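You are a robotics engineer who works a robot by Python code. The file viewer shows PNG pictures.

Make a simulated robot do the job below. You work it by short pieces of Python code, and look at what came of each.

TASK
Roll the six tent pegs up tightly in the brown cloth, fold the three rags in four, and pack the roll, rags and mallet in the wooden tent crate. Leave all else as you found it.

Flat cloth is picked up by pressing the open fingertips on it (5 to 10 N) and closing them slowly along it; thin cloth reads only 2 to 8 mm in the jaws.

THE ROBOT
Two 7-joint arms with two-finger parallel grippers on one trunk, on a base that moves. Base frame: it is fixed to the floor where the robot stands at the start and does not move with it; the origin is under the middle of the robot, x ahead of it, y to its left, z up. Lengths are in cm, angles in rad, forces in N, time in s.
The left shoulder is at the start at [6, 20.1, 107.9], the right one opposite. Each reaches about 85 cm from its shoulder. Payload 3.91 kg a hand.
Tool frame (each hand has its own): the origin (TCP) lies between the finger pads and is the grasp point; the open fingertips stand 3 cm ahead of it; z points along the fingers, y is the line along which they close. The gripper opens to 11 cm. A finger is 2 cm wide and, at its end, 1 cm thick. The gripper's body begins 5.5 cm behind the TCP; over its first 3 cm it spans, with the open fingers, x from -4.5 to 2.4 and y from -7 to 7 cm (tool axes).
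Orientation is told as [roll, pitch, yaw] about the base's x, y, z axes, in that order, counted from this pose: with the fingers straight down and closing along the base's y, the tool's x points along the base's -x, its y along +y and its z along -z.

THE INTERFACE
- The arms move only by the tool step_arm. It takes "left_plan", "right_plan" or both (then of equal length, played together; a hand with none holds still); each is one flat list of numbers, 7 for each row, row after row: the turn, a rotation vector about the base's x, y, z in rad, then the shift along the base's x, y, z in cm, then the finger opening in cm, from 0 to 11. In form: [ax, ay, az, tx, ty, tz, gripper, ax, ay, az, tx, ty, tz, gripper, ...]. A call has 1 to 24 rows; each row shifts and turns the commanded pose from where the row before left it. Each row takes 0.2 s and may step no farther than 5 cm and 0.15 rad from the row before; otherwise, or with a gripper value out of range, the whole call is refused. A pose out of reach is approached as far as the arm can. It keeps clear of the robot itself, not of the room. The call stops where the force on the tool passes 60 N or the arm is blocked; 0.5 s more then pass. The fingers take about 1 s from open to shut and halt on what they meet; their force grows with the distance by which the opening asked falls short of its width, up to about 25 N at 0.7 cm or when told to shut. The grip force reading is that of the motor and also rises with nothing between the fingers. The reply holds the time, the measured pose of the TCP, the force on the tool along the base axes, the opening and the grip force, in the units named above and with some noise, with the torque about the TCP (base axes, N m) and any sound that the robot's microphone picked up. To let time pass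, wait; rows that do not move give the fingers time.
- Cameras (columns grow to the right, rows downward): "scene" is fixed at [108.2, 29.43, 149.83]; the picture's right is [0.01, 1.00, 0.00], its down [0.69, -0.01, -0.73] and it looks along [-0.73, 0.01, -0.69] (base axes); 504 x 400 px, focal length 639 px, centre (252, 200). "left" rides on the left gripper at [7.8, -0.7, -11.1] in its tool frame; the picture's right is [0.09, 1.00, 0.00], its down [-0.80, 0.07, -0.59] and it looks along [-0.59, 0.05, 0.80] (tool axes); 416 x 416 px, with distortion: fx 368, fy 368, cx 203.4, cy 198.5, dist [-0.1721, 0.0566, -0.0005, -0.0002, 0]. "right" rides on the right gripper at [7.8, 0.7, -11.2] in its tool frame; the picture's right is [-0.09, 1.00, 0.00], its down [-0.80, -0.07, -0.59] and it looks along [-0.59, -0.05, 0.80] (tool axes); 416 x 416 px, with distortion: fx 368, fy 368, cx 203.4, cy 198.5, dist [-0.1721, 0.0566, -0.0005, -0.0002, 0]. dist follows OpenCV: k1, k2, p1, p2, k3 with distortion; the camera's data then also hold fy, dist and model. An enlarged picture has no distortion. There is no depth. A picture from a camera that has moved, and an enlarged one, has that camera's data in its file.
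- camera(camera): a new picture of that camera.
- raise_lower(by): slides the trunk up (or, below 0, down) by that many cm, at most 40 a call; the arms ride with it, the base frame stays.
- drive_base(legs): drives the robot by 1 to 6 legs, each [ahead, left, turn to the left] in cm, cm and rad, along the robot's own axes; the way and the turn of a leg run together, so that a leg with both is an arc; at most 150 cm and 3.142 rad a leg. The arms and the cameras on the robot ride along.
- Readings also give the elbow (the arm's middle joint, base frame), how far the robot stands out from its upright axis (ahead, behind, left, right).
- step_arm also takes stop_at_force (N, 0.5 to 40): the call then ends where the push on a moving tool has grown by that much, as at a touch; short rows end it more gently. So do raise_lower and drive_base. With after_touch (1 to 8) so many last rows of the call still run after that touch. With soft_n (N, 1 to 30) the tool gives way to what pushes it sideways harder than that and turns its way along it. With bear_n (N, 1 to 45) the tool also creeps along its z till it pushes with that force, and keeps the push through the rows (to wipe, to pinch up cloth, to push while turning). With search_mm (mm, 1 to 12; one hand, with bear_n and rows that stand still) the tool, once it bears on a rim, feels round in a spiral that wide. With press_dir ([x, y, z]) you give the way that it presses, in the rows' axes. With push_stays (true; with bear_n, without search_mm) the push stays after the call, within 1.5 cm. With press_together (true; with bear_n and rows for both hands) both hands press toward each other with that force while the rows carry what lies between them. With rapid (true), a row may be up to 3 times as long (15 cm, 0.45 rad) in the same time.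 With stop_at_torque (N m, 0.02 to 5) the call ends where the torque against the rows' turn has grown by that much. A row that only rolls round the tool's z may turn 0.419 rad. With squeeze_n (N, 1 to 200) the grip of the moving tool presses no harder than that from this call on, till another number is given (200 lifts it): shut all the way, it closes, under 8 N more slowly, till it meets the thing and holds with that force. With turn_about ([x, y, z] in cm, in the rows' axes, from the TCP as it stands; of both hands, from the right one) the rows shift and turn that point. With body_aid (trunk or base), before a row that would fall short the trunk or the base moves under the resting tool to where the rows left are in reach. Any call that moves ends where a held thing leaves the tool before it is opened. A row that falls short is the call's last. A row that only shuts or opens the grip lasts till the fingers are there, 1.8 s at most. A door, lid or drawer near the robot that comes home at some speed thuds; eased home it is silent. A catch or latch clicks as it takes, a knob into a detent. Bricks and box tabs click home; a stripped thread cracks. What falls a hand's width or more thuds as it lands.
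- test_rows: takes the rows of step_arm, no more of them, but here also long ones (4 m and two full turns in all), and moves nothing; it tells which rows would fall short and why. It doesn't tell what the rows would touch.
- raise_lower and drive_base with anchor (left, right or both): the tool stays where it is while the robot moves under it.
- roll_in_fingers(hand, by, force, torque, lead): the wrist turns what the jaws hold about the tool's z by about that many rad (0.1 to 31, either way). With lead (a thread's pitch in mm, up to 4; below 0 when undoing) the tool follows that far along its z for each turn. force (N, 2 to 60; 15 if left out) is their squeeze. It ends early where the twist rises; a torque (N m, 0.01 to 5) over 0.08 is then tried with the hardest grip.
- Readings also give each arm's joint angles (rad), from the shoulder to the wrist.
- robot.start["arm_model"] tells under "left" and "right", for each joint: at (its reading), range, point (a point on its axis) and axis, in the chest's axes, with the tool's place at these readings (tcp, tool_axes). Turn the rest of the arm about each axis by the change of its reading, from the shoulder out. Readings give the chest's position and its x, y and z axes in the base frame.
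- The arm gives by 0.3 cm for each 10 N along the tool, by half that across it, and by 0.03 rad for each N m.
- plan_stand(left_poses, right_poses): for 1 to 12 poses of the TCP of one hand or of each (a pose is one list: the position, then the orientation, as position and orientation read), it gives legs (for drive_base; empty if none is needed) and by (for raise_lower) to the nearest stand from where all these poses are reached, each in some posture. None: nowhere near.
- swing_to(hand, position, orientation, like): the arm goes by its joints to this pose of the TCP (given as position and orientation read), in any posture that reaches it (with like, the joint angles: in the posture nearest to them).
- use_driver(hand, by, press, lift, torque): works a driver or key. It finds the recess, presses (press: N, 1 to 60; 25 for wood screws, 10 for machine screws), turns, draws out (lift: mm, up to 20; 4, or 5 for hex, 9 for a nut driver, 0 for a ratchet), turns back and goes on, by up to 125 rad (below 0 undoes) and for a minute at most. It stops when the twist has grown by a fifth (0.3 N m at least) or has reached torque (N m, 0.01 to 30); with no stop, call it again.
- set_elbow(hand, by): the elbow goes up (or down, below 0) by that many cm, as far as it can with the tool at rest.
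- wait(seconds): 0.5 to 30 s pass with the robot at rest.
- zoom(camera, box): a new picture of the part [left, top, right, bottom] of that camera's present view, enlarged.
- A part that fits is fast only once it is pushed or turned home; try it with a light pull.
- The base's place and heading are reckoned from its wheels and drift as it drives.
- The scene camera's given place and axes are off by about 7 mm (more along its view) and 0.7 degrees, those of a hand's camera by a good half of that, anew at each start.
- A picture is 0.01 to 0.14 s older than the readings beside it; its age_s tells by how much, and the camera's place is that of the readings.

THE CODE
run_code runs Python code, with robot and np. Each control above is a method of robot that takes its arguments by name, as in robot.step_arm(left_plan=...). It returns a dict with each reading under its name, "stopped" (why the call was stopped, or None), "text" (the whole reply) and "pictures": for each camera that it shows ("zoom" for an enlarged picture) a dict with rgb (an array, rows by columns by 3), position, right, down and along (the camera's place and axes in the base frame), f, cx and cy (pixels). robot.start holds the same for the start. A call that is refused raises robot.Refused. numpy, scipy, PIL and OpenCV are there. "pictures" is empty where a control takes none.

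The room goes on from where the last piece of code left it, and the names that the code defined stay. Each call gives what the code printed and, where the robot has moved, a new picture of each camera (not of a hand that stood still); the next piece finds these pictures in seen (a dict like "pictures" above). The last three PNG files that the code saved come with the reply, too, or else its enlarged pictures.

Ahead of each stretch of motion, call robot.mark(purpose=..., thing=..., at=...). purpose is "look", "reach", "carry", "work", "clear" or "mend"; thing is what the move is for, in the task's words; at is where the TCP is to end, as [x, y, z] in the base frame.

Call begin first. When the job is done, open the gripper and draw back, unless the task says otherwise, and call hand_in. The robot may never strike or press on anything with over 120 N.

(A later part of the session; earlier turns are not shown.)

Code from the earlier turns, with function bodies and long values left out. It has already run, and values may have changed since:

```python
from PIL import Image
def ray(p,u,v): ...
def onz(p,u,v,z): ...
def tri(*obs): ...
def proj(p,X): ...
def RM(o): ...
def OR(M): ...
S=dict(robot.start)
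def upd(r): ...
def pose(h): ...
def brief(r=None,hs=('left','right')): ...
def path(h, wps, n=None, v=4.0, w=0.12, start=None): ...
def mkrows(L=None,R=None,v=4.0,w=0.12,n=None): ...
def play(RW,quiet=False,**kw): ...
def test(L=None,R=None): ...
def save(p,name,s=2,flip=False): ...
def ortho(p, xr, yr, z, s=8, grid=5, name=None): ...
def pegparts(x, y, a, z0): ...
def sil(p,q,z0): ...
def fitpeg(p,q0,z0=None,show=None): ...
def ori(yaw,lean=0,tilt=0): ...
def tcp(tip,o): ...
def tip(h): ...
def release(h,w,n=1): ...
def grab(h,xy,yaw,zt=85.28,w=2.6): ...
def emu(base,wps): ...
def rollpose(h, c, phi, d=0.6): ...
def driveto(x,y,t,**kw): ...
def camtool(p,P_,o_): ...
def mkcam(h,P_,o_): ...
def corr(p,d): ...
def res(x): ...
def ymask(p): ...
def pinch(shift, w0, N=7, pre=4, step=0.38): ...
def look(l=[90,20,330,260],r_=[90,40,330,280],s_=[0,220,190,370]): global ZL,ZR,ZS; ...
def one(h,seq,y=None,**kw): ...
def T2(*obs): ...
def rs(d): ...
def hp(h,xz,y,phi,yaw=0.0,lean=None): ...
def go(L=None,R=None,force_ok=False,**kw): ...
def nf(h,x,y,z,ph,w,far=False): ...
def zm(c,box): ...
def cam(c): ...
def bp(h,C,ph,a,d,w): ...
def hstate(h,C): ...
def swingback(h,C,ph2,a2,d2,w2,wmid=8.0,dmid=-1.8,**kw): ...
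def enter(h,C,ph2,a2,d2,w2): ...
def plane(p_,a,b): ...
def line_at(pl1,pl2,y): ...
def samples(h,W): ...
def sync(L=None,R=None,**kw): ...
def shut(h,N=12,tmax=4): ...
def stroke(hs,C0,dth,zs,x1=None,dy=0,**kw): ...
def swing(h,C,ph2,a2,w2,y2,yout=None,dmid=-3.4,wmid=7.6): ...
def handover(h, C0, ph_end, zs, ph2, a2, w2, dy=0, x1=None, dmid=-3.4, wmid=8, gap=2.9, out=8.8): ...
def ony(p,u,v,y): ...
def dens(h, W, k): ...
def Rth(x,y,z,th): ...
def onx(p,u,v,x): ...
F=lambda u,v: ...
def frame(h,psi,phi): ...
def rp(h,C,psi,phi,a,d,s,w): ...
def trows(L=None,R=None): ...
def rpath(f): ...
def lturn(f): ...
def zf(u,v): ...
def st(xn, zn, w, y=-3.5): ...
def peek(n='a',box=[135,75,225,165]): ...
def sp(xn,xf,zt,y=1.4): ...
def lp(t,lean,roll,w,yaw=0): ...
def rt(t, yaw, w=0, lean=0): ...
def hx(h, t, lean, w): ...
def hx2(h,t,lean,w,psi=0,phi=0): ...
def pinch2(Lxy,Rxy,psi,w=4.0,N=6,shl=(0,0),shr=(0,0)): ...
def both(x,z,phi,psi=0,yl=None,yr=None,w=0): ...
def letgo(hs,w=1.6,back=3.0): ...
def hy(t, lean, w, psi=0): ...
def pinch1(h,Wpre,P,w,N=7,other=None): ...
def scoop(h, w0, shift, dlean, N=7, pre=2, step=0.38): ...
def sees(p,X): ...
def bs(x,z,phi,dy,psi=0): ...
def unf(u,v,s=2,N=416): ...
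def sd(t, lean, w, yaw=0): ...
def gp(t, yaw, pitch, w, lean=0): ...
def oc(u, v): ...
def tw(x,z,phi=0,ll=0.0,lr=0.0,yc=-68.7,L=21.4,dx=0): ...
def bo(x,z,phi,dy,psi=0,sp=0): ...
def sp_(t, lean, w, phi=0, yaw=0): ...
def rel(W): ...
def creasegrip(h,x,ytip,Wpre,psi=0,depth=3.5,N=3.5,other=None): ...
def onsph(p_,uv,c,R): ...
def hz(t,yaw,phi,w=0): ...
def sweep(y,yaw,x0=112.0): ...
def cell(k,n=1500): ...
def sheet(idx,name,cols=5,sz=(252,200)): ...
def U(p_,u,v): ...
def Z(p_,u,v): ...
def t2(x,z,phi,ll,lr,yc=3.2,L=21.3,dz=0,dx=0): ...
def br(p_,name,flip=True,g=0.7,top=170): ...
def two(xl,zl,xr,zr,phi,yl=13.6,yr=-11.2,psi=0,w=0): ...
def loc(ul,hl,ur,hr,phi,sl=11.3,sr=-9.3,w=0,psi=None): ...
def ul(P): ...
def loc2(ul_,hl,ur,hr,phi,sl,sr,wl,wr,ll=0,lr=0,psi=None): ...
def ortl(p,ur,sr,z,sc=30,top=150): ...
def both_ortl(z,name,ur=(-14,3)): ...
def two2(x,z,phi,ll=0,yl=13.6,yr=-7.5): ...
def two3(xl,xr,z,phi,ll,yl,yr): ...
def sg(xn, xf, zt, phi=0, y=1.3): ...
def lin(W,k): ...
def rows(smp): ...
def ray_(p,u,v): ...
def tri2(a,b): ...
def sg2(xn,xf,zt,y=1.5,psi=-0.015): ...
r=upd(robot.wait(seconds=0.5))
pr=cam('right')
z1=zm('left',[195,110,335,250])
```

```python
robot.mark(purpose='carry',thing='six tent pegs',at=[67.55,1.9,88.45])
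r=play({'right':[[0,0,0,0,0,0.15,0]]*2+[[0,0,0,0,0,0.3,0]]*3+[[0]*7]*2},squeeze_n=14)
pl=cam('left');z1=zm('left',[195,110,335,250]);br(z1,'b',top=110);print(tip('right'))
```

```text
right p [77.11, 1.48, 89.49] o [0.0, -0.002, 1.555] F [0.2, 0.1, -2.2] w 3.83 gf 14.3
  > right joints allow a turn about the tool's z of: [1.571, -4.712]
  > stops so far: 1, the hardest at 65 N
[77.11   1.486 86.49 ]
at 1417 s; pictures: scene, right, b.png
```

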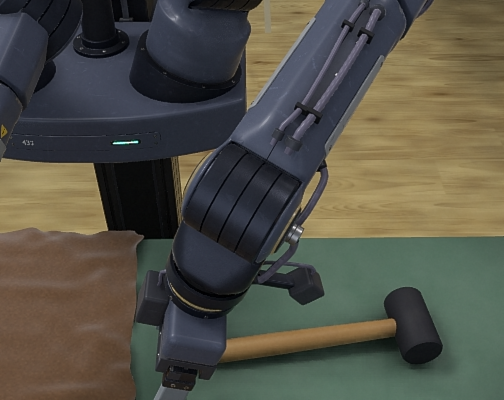

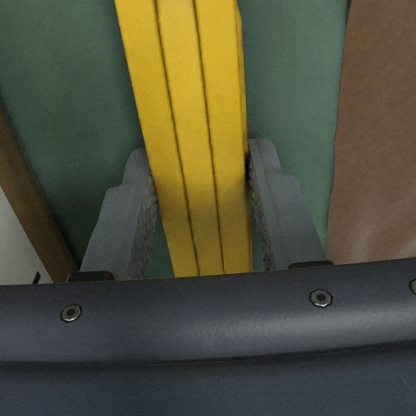

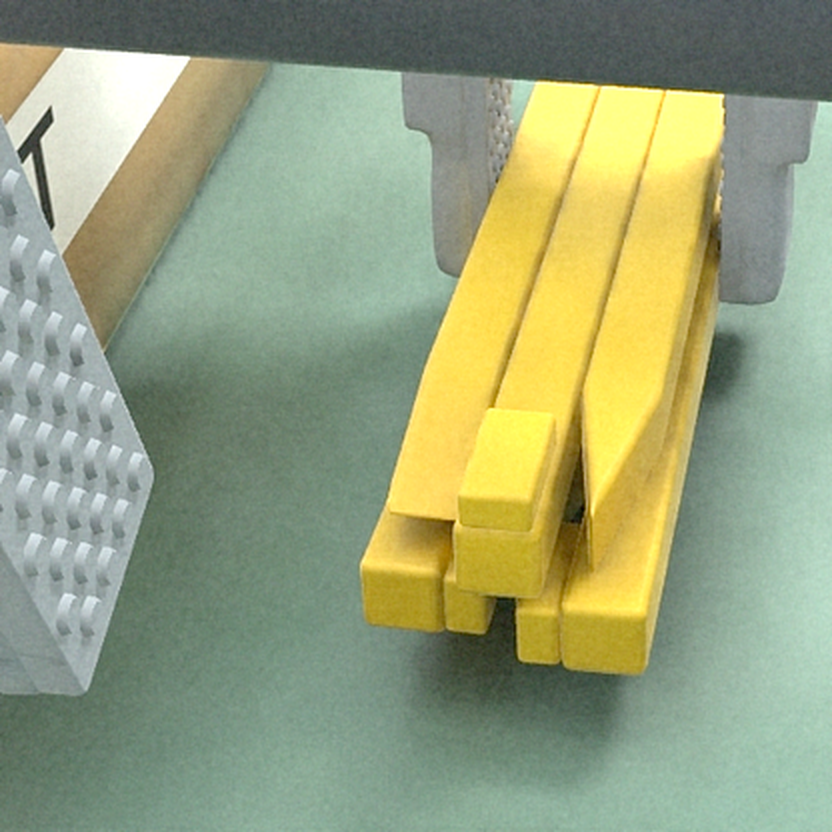

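```python
r=go(R=[hx2('right',(76,1.5,86.9),0,0,-0.015),hx2('right',(69,1.9,86.9),0,0,-0.01),hx2('right',(67.55,1.9,86.3),0,0,-0.01)],v=1.0)
pr=cam('right');pl=cam('left');br(pl,'b',top=130);ortho(pr,(61,75),(-8,10),85.25,s=44,grid=1,name='a');print(tip('right'))
ortho(pl,(61,75),(0,19),85.25,s=44,grid=1,name='c')
```

```text
right p [67.57, 1.9, 89.33] o [-0.002, -0.002, 1.564] F [0.2, 0.5, -1.7] w 3.83 gf 14.3
  > right joints allow a turn about the tool's z of: [1.745, -4.712]
  > stops so far: 1, the hardest at 65 N
[67.576  1.906 86.33 ]
at 1422 s; pictures: scene, right, b.png, a.png, c.png
```

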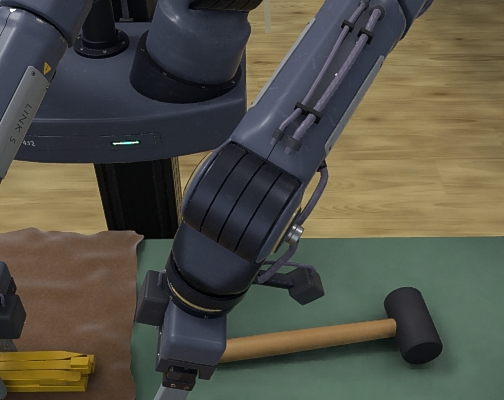

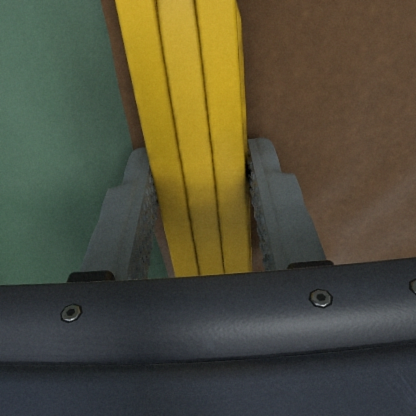

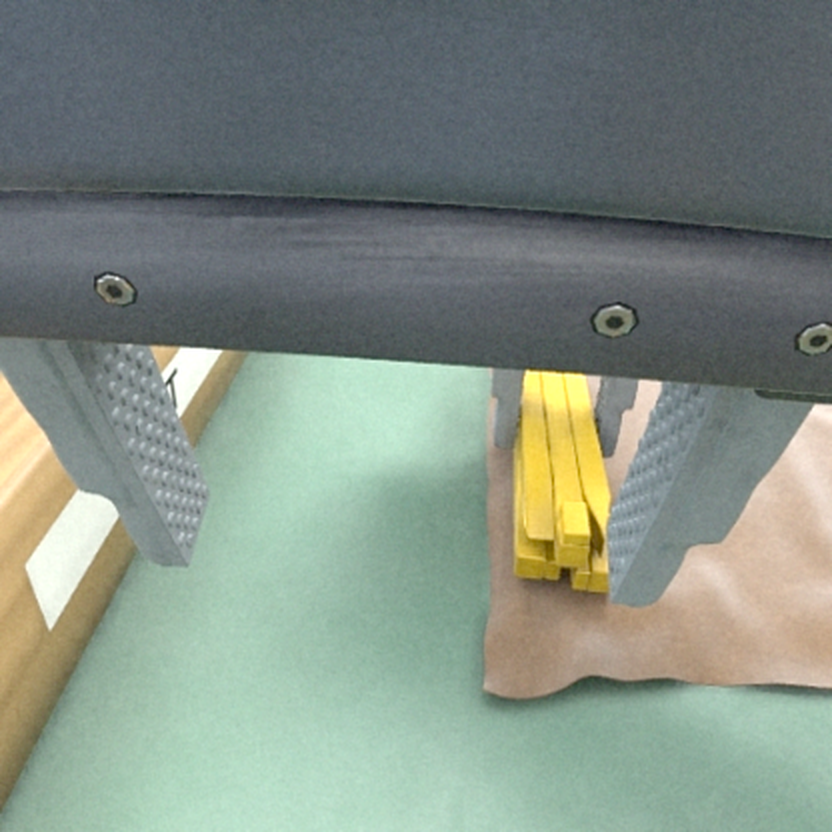

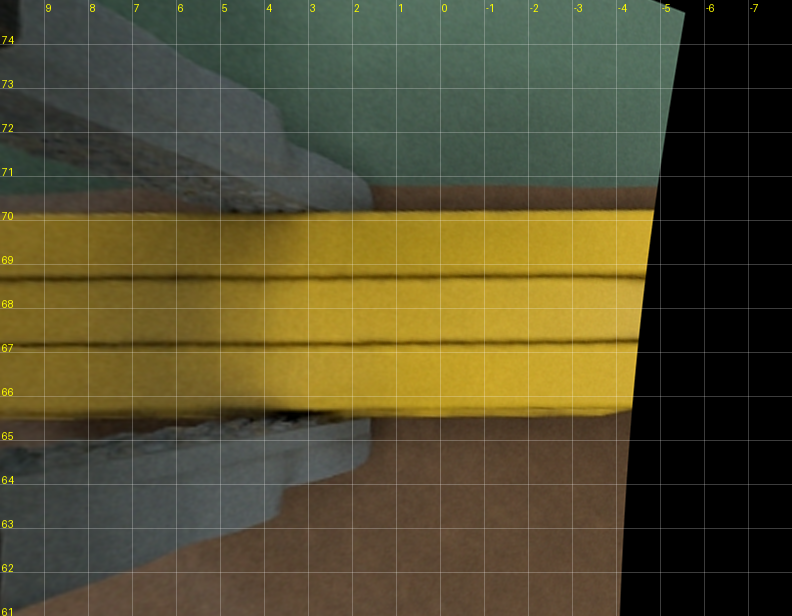

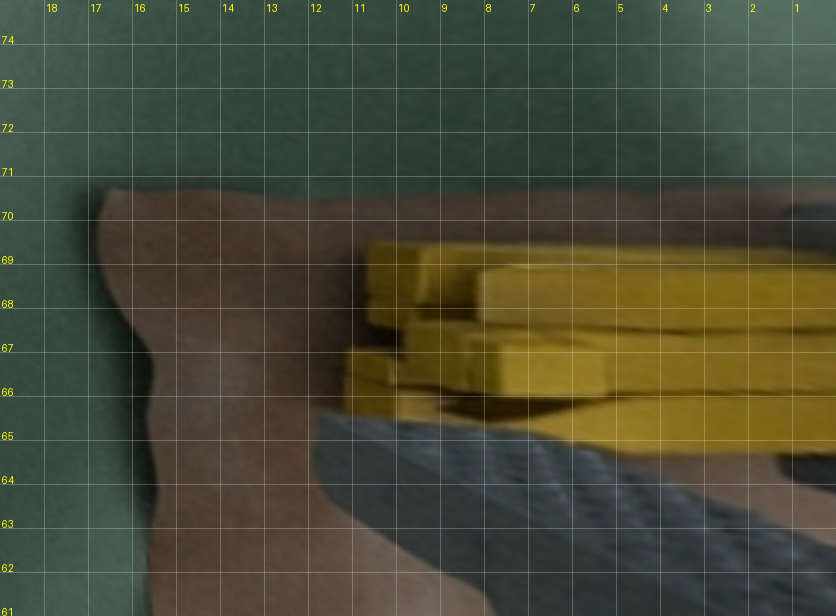

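```python
r=play({'right':[[0,0,0,0,0,-0.3,0]]*2+[[0,0,0,0,0,-0.1,0]]*4},stop_at_force=2.0)
print(tip('right'))
r=play({'right':[[0,0,0,0,0,0,4.3],[0,0,0,0,0,0,4.3],[0,0,0,0,0,0.1,4.8],[0,0,0,0,0,0.3,5.2],[0,0,0,0,0,1.0,5.4],[0,0,0,0,0,1.6,5.4],[0,0,0,0,0,1.6,5.4]]},squeeze_n=200,quiet=True)
pr=cam('right');pl=cam('left');br(pl,'b',top=130);br(pr,'c',top=190)
Lp=lambda t,w,lean=0,psi=0:hy(t,lean,w,psi)
for nm,WL,WR in[('A',[hx2('left',(62,19,95),0.2,5,0.6),hy((49,15.5,91),0,3.6),hy((47.5,15,85.6),0,3.6)],[hx2('right',(60,-6,93),0,4,0.7),rt((49,-13.5,91),np.pi,3.6),rt((47.5,-13.3,85.6),np.pi,3.6)])]:
    t=test(WL,WR)
```

```text
right p [67.58, 1.92, 88.41] o [-0.004, -0.003, 1.564] F [0.1, 0.6, 0.4] w 3.8 gf 13.3
  > right joints allow a turn about the tool's z of: [1.745, -4.712]
  > stops so far: 1, the hardest at 65 N
[67.592  1.929 85.41 ]
every row is in reach
at 1428 s; pictures: scene, right, b.png, c.png
```

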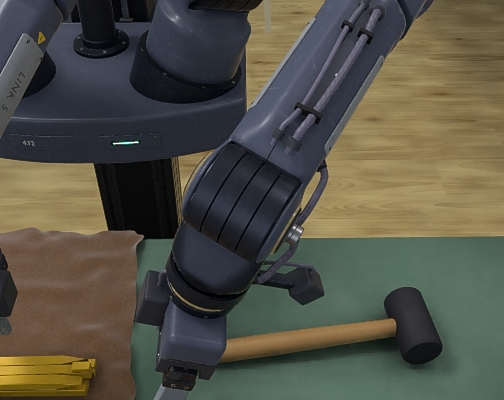

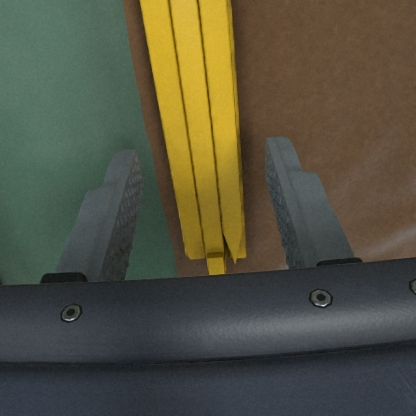

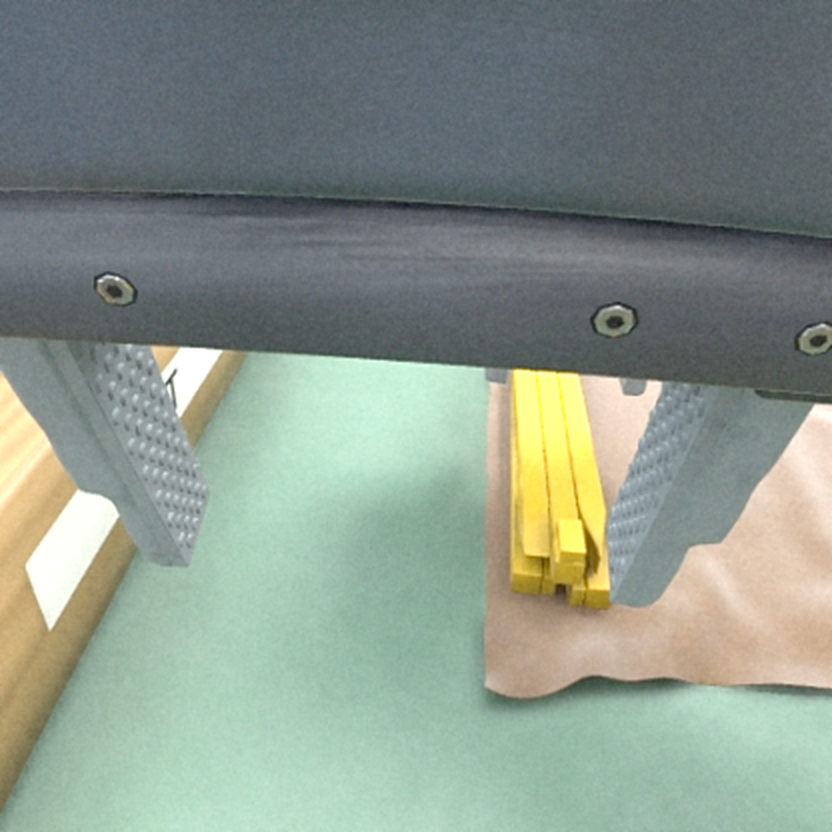

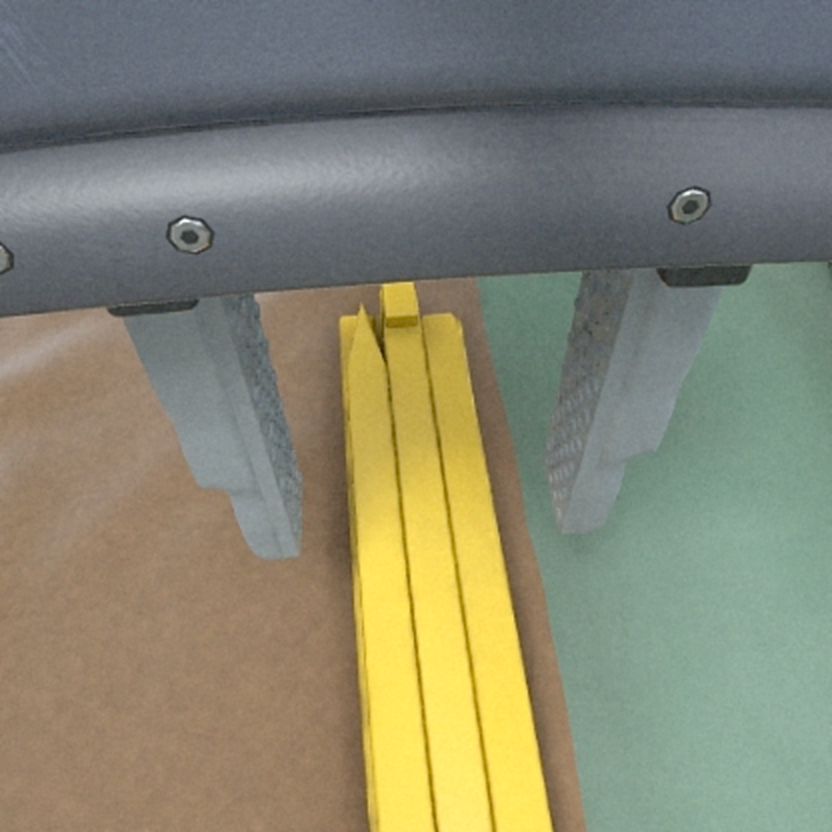

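```python
robot.mark(purpose='reach',thing='brown cloth (near corners)',at=[48.3,-12,88.2])
r=go([hx2('left',(65,16,94),0.1,6)],[hx2('right',(65.5,-4,91.5),0,5),hx2('right',(63,-10.5,93),0,4.5)],v=3,quiet=True)
pl=cam('left');pr=cam('right')
a=ortho(pl,(50,76),(4,22),85.3,s=24,grid=1);b=ortho(pr,(50,76),(-18,0),85.3,s=24,grid=1)
Image.fromarray((255*np.clip(np.hstack([np.array(a),np.array(b)])/170,0,1)**0.8).astype('u1')).save('a.png')
r=go([hx2('left',(50,13.8,89.5),0,3.6),hx2('left',(48.35,13.7,86.6),0,3.6)],[hx2('right',(50,-11.9,89.5),0,3.6),hx2('right',(48.35,-12,86.6),0,3.6)],v=3)
pl=cam('left');pr=cam('right')
a=ortho(pl,(40,58),(4,22),85.3,s=24,grid=1);b=ortho(pr,(40,58),(-18,0),85.3,s=24,grid=1)
Image.fromarray((255*np.clip(np.hstack([np.array(a),np.array(b)])/170,0,1)**0.8).astype('u1')).save('b.png')
```

```text
left p [48.29, 13.6, 89.59] o [0.0, -0.003, -1.574] F [0.6, 1.0, 0.3] w 3.6 gf 0.0
right p [48.28, -11.99, 89.59] o [0.0, -0.002, 1.571] F [0.3, 0.2, -0.5] w 3.57 gf 0.1
  > left joints allow a turn about the tool's z of: [3.142, -3.491]
  > right joints allow a turn about the tool's z of: [2.618, -4.363]
  > stops so far: 1, the hardest at 65 N
at 1432 s; pictures: scene, right, left, a.png, b.png
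```

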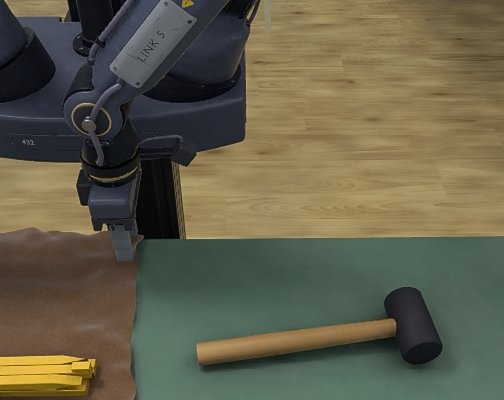

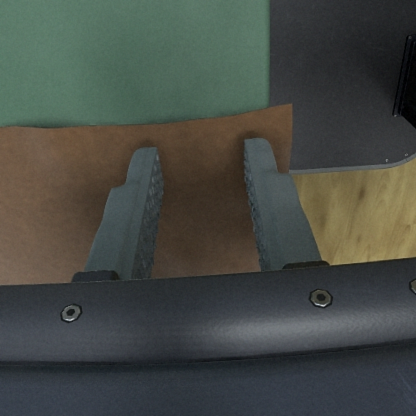

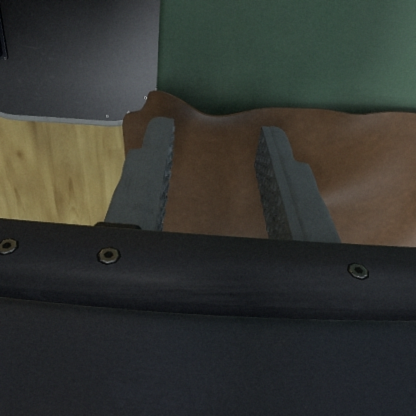

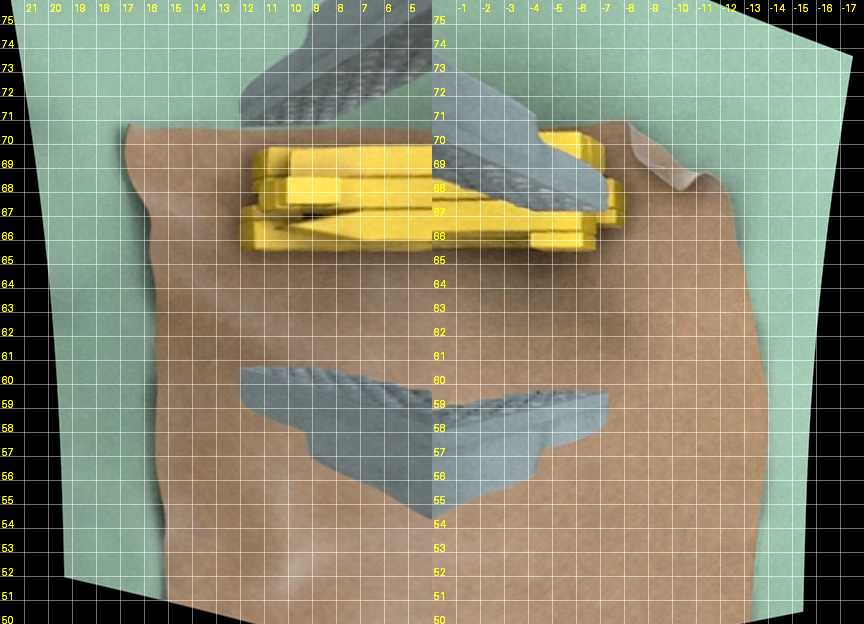

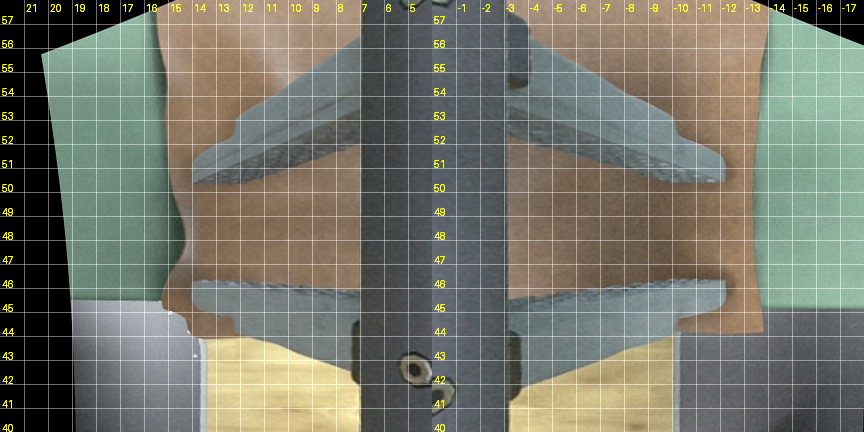

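```python
robot.mark(purpose='mend',thing='brown cloth (curled corner)',at=[67,-9.5,91])
r=go(R=[hx2('right',(51,-11.8,89.5),0,2.5),hx2('right',(63,-9.5,91),0,0),hx2('right',(66.5,-8.0,90.5),0,0)],v=3.5)
pr=cam('right');br(pr,'c',top=170);ortho(pr,(62,76),(-17,-3),85.3,s=50,grid=1,name='a')
z2=zm('right',[60,10,220,170]);br(z2,'b',top=170)
```

```text
right p [66.59, -7.92, 93.44] o [-0.002, 0.002, 1.573] F [0.3, -0.1, -0.7] w 0.0 gf 20.1
  > right joints allow a turn about the tool's z of: [2.094, -4.363]
  > stops so far: 1, the hardest at 65 N
at 1433 s; pictures: scene, right, c.png, a.png, b.png
```

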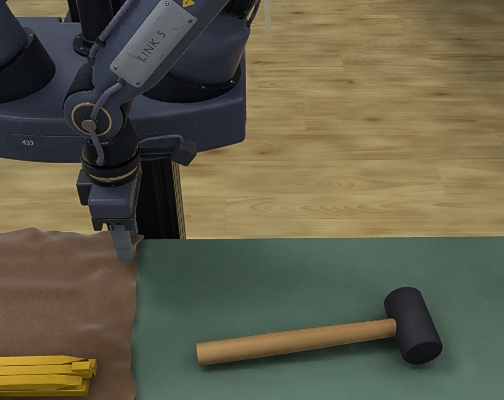

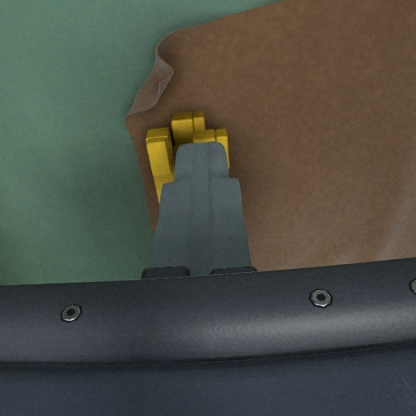

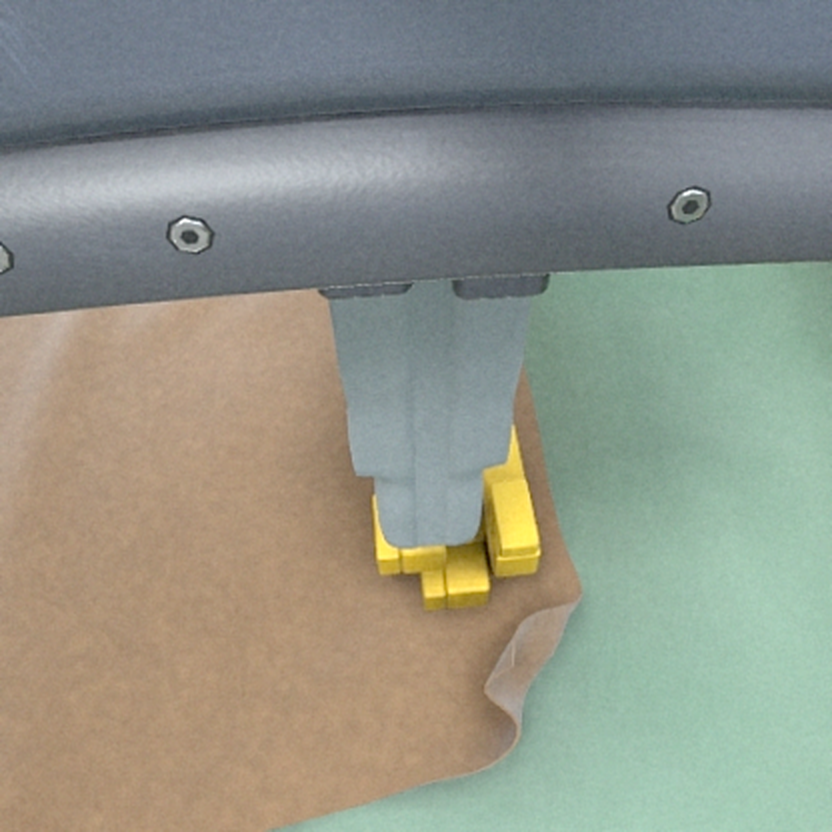

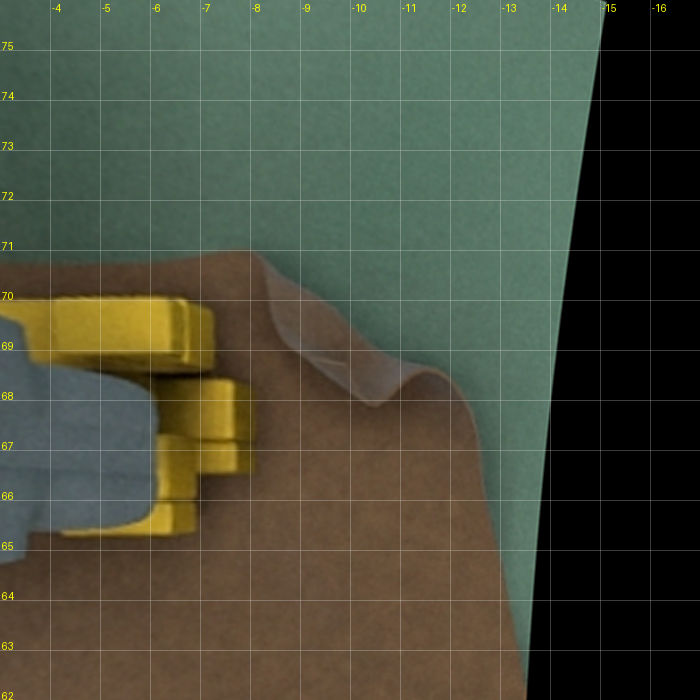

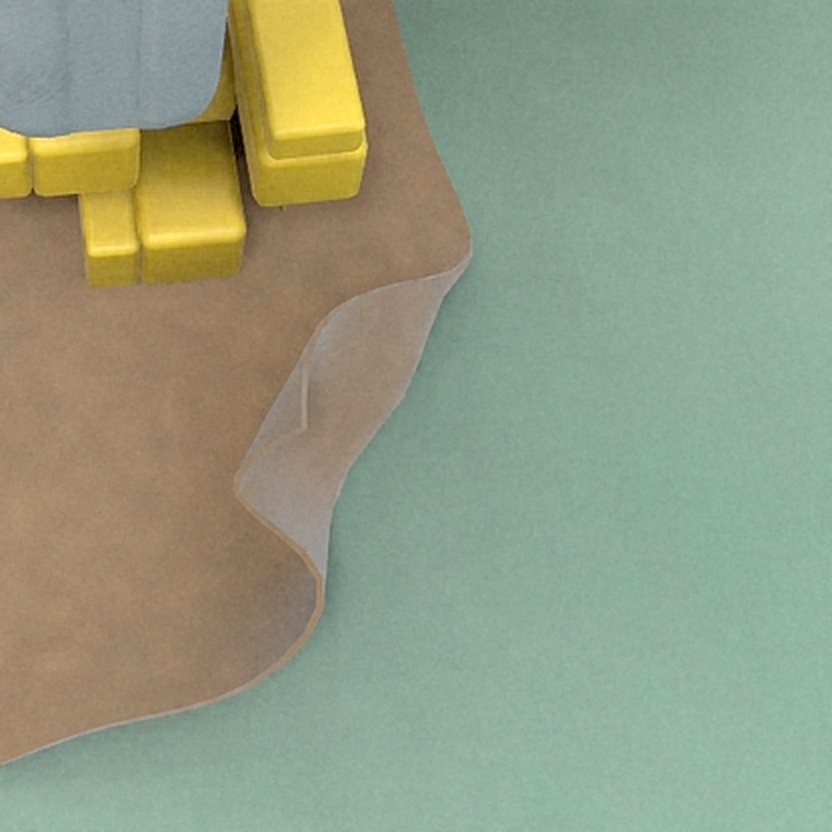

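```python
r=go(R=[hx2('right',(65.6,-10.2,88.5),0,0),hx2('right',(65.6,-10.3,85.75),0,0)],v=1.8,quiet=True)
r=go(R=[hx2('right',(67.5,-10.5,85.55),0,0),hx2('right',(69.0,-10.7,85.45),0,0),hx2('right',(70.0,-10.9,85.4),0,0)],v=0.6)
pr=cam('right');z2=zm('right',[100,50,280,230]);br(z2,'b',top=170);ortho(pr,(62,76),(-17,-3),85.3,s=50,grid=1,name='a')
```

```text
right p [70.03, -10.93, 88.4] o [0.007, 0.002, 1.571] F [0.4, -0.1, -0.4] w 0.0 gf 19.8
  > right joints allow a turn about the tool's z of: [2.094, -4.363]
  > stops so far: 1, the hardest at 65 N
at 1437 s; pictures: scene, right, b.png, a.png
```

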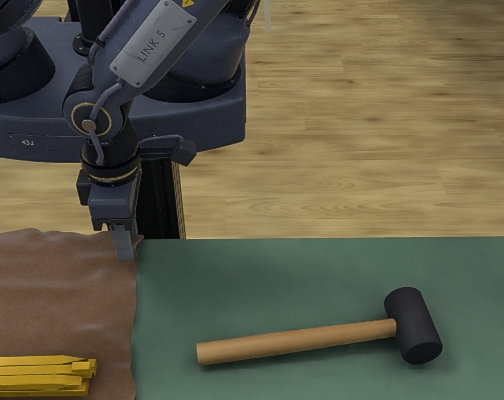

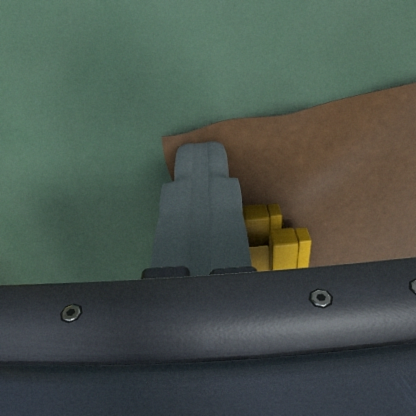

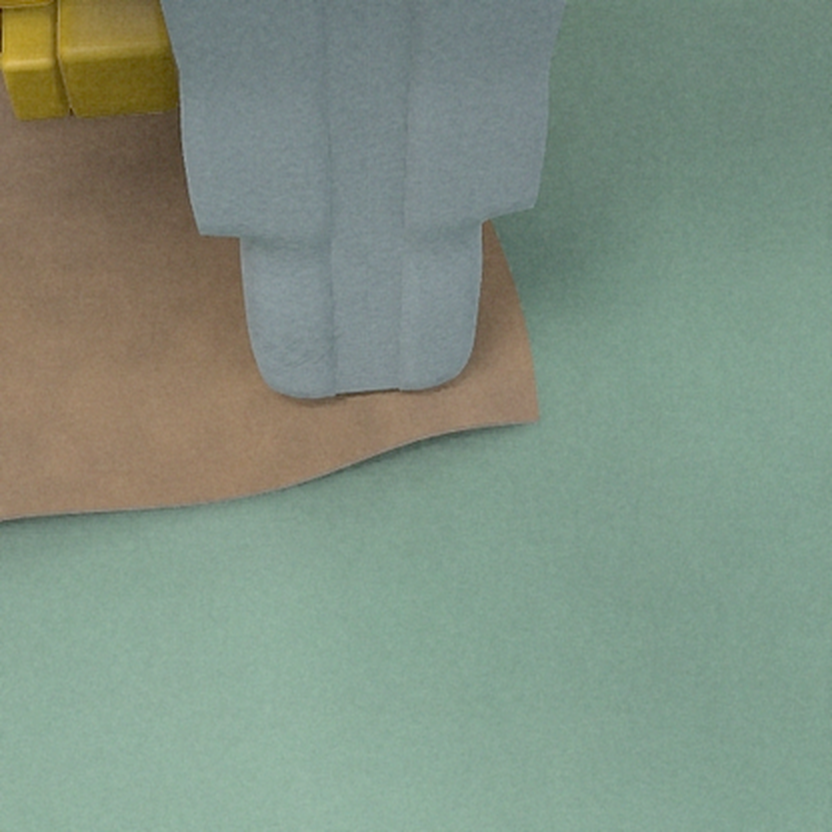

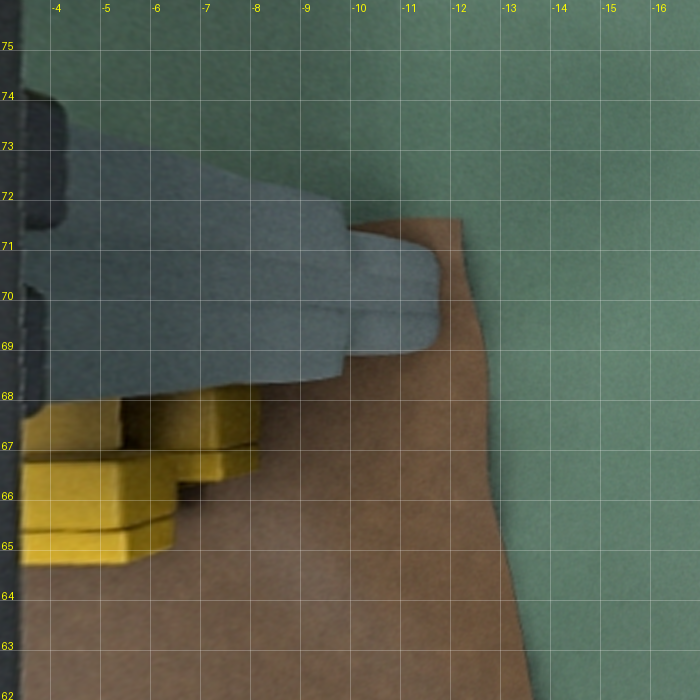

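```python
r=play({'right':[[0,0,0,0,0,-0.1,0]]*2+[[0]*7]*4},bear_n=5,quiet=True)
robot.mark(purpose='reach',thing='brown cloth (near corners)',at=[48.35,-12,88.2])
r=go(R=[hx2('right',(70,-11,87.5),0,0),hx2('right',(67,-11,90.5),0,1)],v=2,quiet=True)
pr=cam('right');z2=zm('right',[40,60,220,240]);br(z2,'b',top=170);ortho(pr,(62,76),(-17,-3),85.3,s=50,grid=1,name='a')
```

```text
at 1439 s; pictures: scene, right, b.png, a.png
```

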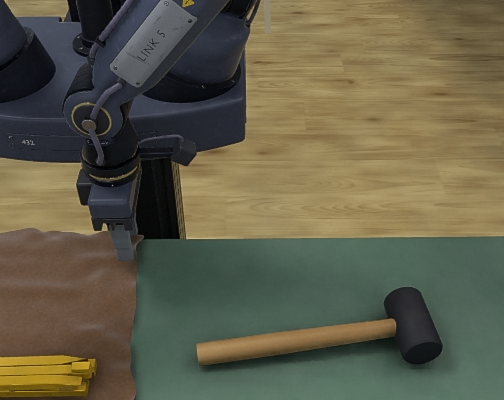

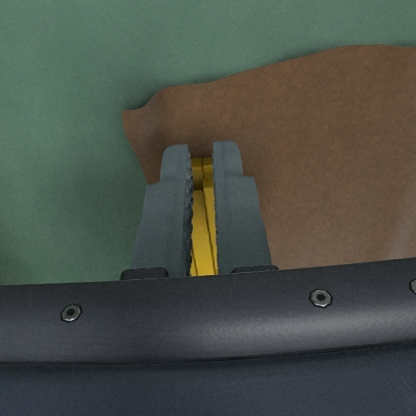

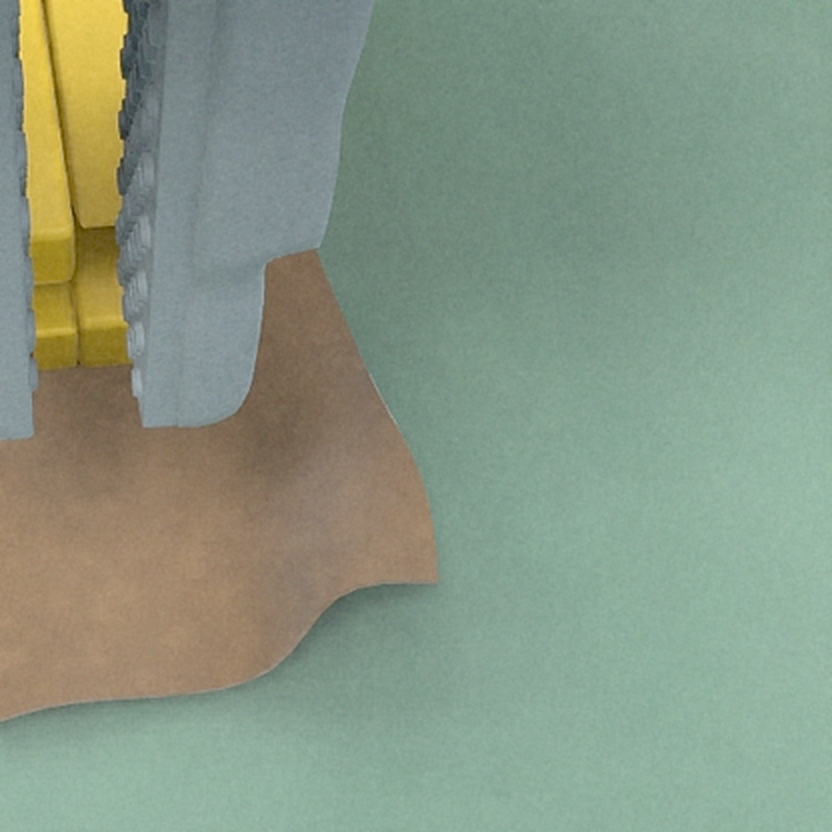

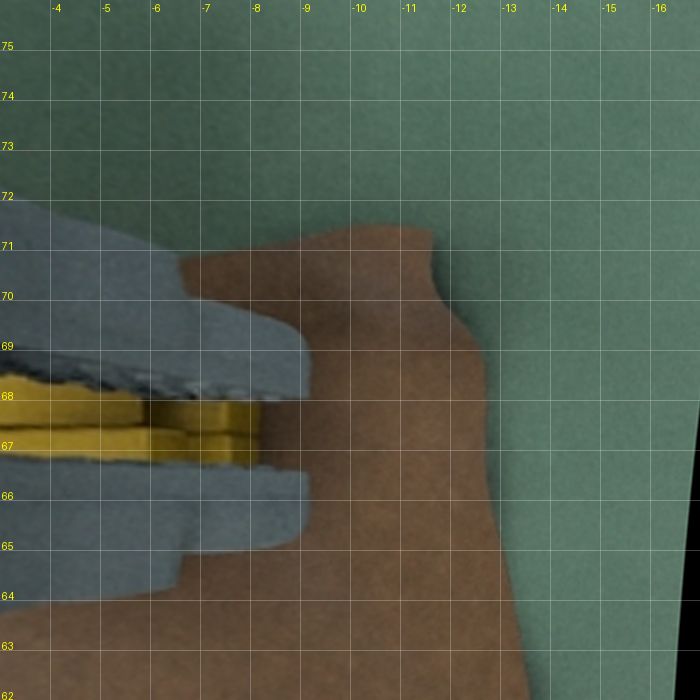

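```python
r=go(R=[hx2('right',(51,-11.9,89.5),0,3.4),hx2('right',(48.5,-12,86.6),0,3.4)],v=3.5,quiet=True,squeeze_n=200)
r=go([hx2('left',(48.5,13.6,85.9),0,3.4)],[hx2('right',(48.5,-12,85.9),0,3.4)],v=1,quiet=True)
r=go([hx2('left',(48.5,13.6,85.2),0,3.4)],[hx2('right',(48.5,-12,85.2),0,3.4)],v=0.4,stop_at_force=3,quiet=True)
robot.mark(purpose='work',thing='brown cloth over the tent pegs',at=[77.5,-11,91])
r=pinch({'left':(1.7,0),'right':(1.7,0)},3.4,N=6,pre=2)
if min(S['left_grasp_force'],S['right_grasp_force'])<15: r=play({'left':[[0]*7],'right':[[0]*7]},squeeze_n=20)
pl=cam('left');pr=cam('right');br(pl,'b',top=130);br(pr,'c',top=170)
```

```text
left p [50.21, 13.52, 88.16] o [-0.003, -0.005, -1.573] F [-0.3, 0.5, 4.7] w 0.23 gf 7.0
right p [50.17, -11.96, 88.12] o [-0.002, 0.002, 1.576] F [-1.3, 0.5, 5.9] w 0.23 gf 4.5
  > left joints allow a turn about the tool's z of: [2.967, -3.491]
  > right joints allow a turn about the tool's z of: [2.618, -4.363]
  > stops so far: 1, the hardest at 65 N
left p [50.19, 13.49, 88.16] o [-0.004, 0.0, -1.573] F [0.3, 0.7, 4.6] w 0.17 gf 24.7
right p [50.2, -11.98, 88.13] o [-0.009, 0.0, 1.578] F [-0.6, 0.7, 4.7] w 0.2 gf 24.7
  > left joints allow a turn about the tool's z of: [2.967, -3.491]
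  > right joints allow a turn about the tool's z of: [2.618, -4.363]
  > stops so far: 1, the hardest at 65 N
at 1447 s; pictures: scene, right, left, b.png, c.png
```

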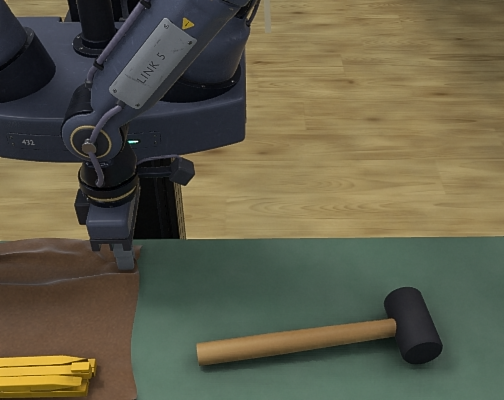

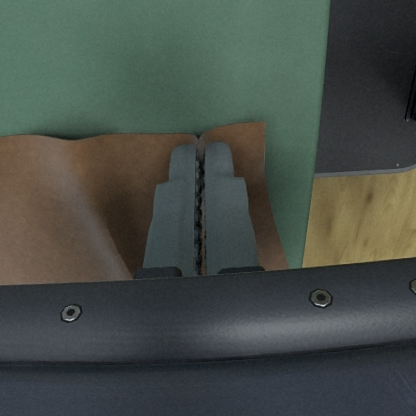

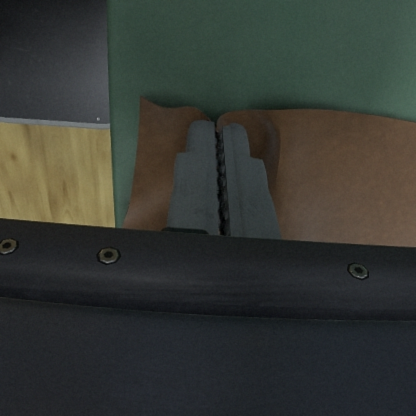

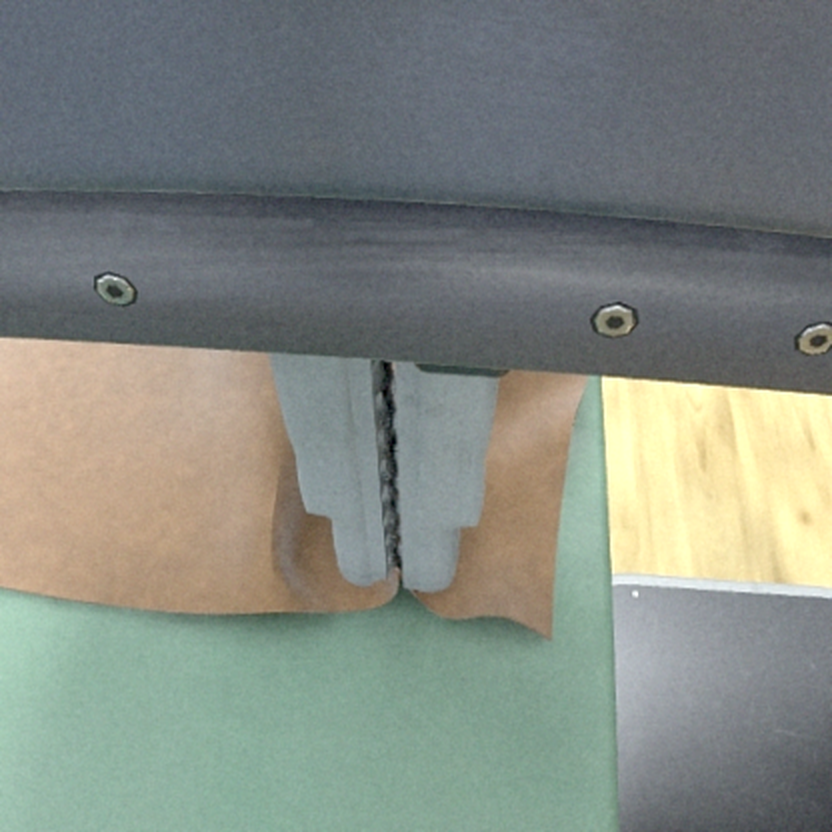

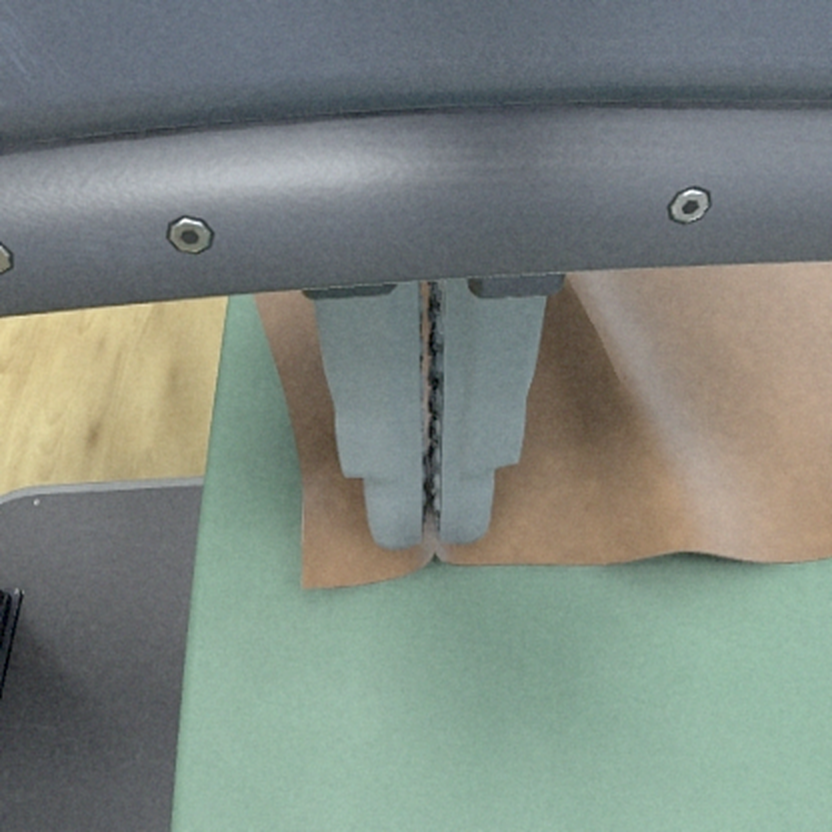

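```python
arc=[(50.9,86.6,0),(52.5,89,0),(57,93,0),(63,95.3,0)]
WL=[];WR=[]
for i,(x,z,ph) in enumerate(arc):
    a,b=two(x,z,x,z,ph,13.45,-11.75);WL.append(a);WR.append(b)
r=go(WL,WR,v=1.8)
pl=cam('left');pr=cam('right');br(pl,'b',top=130);br(pr,'c',top=170)
```

```text
left p [63.05, 13.55, 98.15] o [0.005, 0.0, -1.573] F [0.8, 0.6, 0.1] w 0.17 gf 25.4
right p [63.04, -11.72, 98.11] o [0.002, 0.002, 1.569] F [-0.2, 0.0, -0.6] w 0.2 gf 25.1
  > left joints allow a turn about the tool's z of: [2.618, -4.363]
  > right joints allow a turn about the tool's z of: [2.269, -4.363]
  > stops so far: 1, the hardest at 65 N
at 1449 s; pictures: scene, right, left, b.png, c.png
```

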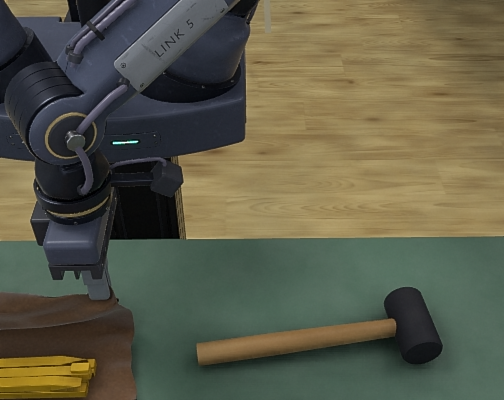

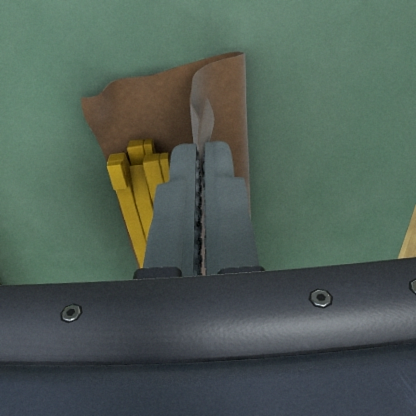

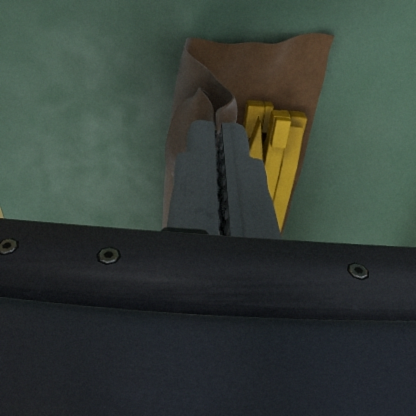

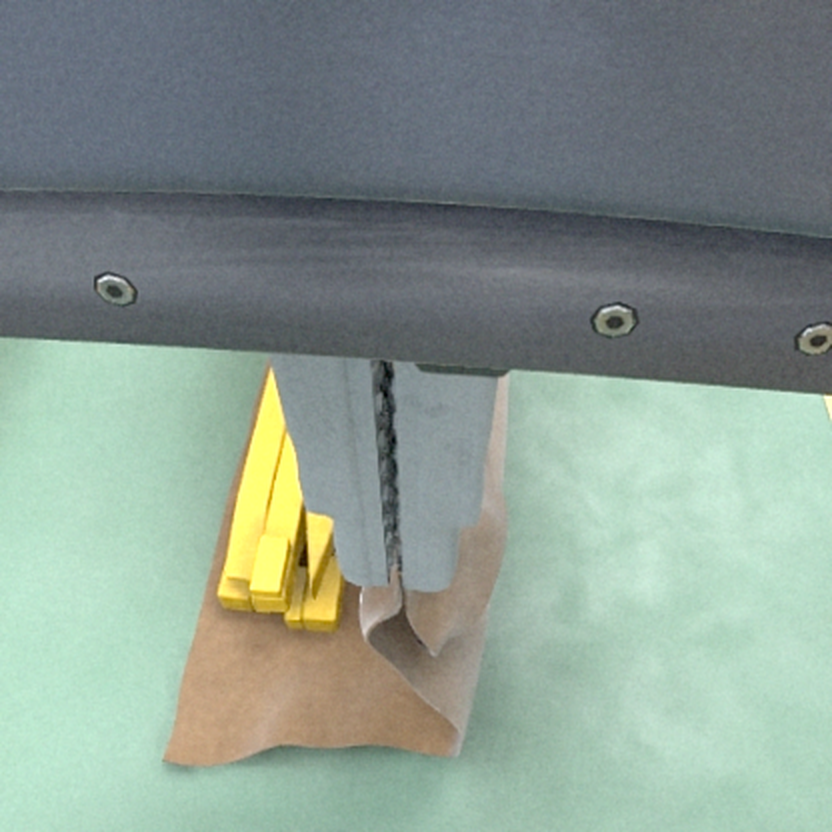

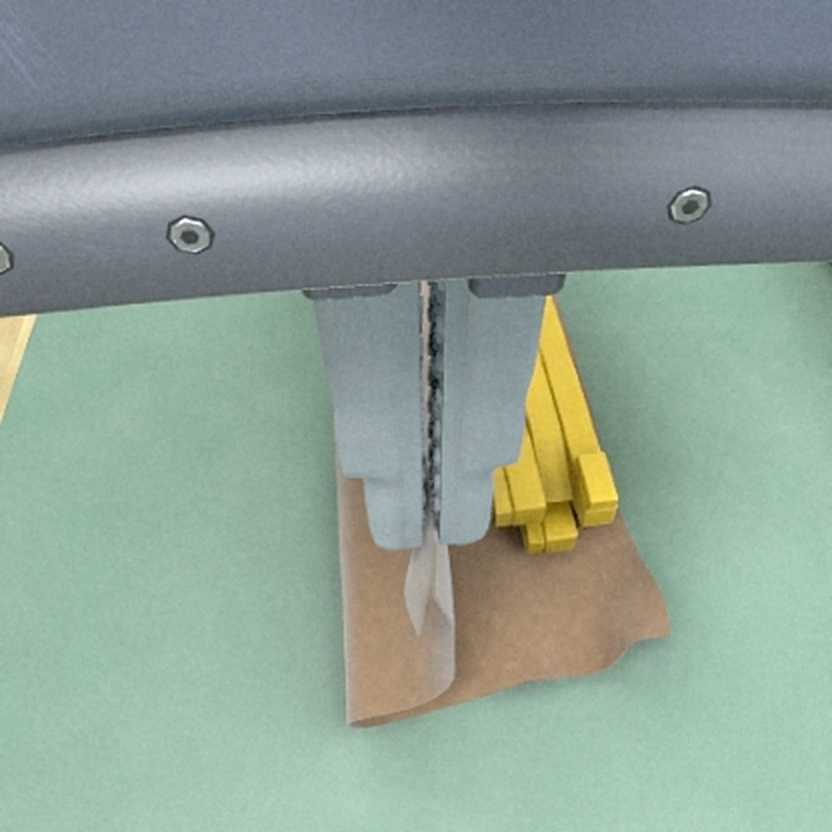

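```python
def arc2(arc,yl=13.6,yr=-11.6):
    WL=[];WR=[]
    for x,z,ph in arc:
        a,b=two(x,z,x,z,ph,yl,yr);WL.append(a);WR.append(b)
    return WL,WR
r=go(*arc2([(68,95.2,0),(72.5,93.3,0.03),(75,90.8,0.05)]),v=1.5)
pl=cam('left');pr=cam('right');br(pl,'b',top=130);br(pr,'c',top=170)
def both_o(xr,z,name,s=30):
    a=ortho(pl,xr,(5,21),z,s=s,grid=1);b=ortho(pr,xr,(-17,-1),z,s=s,grid=1)
    Image.fromarray((255*np.clip(np.hstack([np.array(a),np.array(b)])/170,0,1)**0.8).astype('u1')).save(name+'.png')
both_o((58,82),86,'a')
```

```text
left p [75.17, 13.53, 93.67] o [-0.054, -0.002, -1.566] F [0.6, 0.6, -0.1] w 0.17 gf 24.9
right p [75.12, -11.63, 93.74] o [0.049, -0.002, 1.569] F [0.2, 0.3, -0.3] w 0.2 gf 25.4
  > left joints allow a turn about the tool's z of: [2.269, -4.538]
  > right joints allow a turn about the tool's z of: [1.92, -4.363]
  > stops so far: 1, the hardest at 65 N
at 1452 s; pictures: scene, right, left, b.png, c.png, a.png
```

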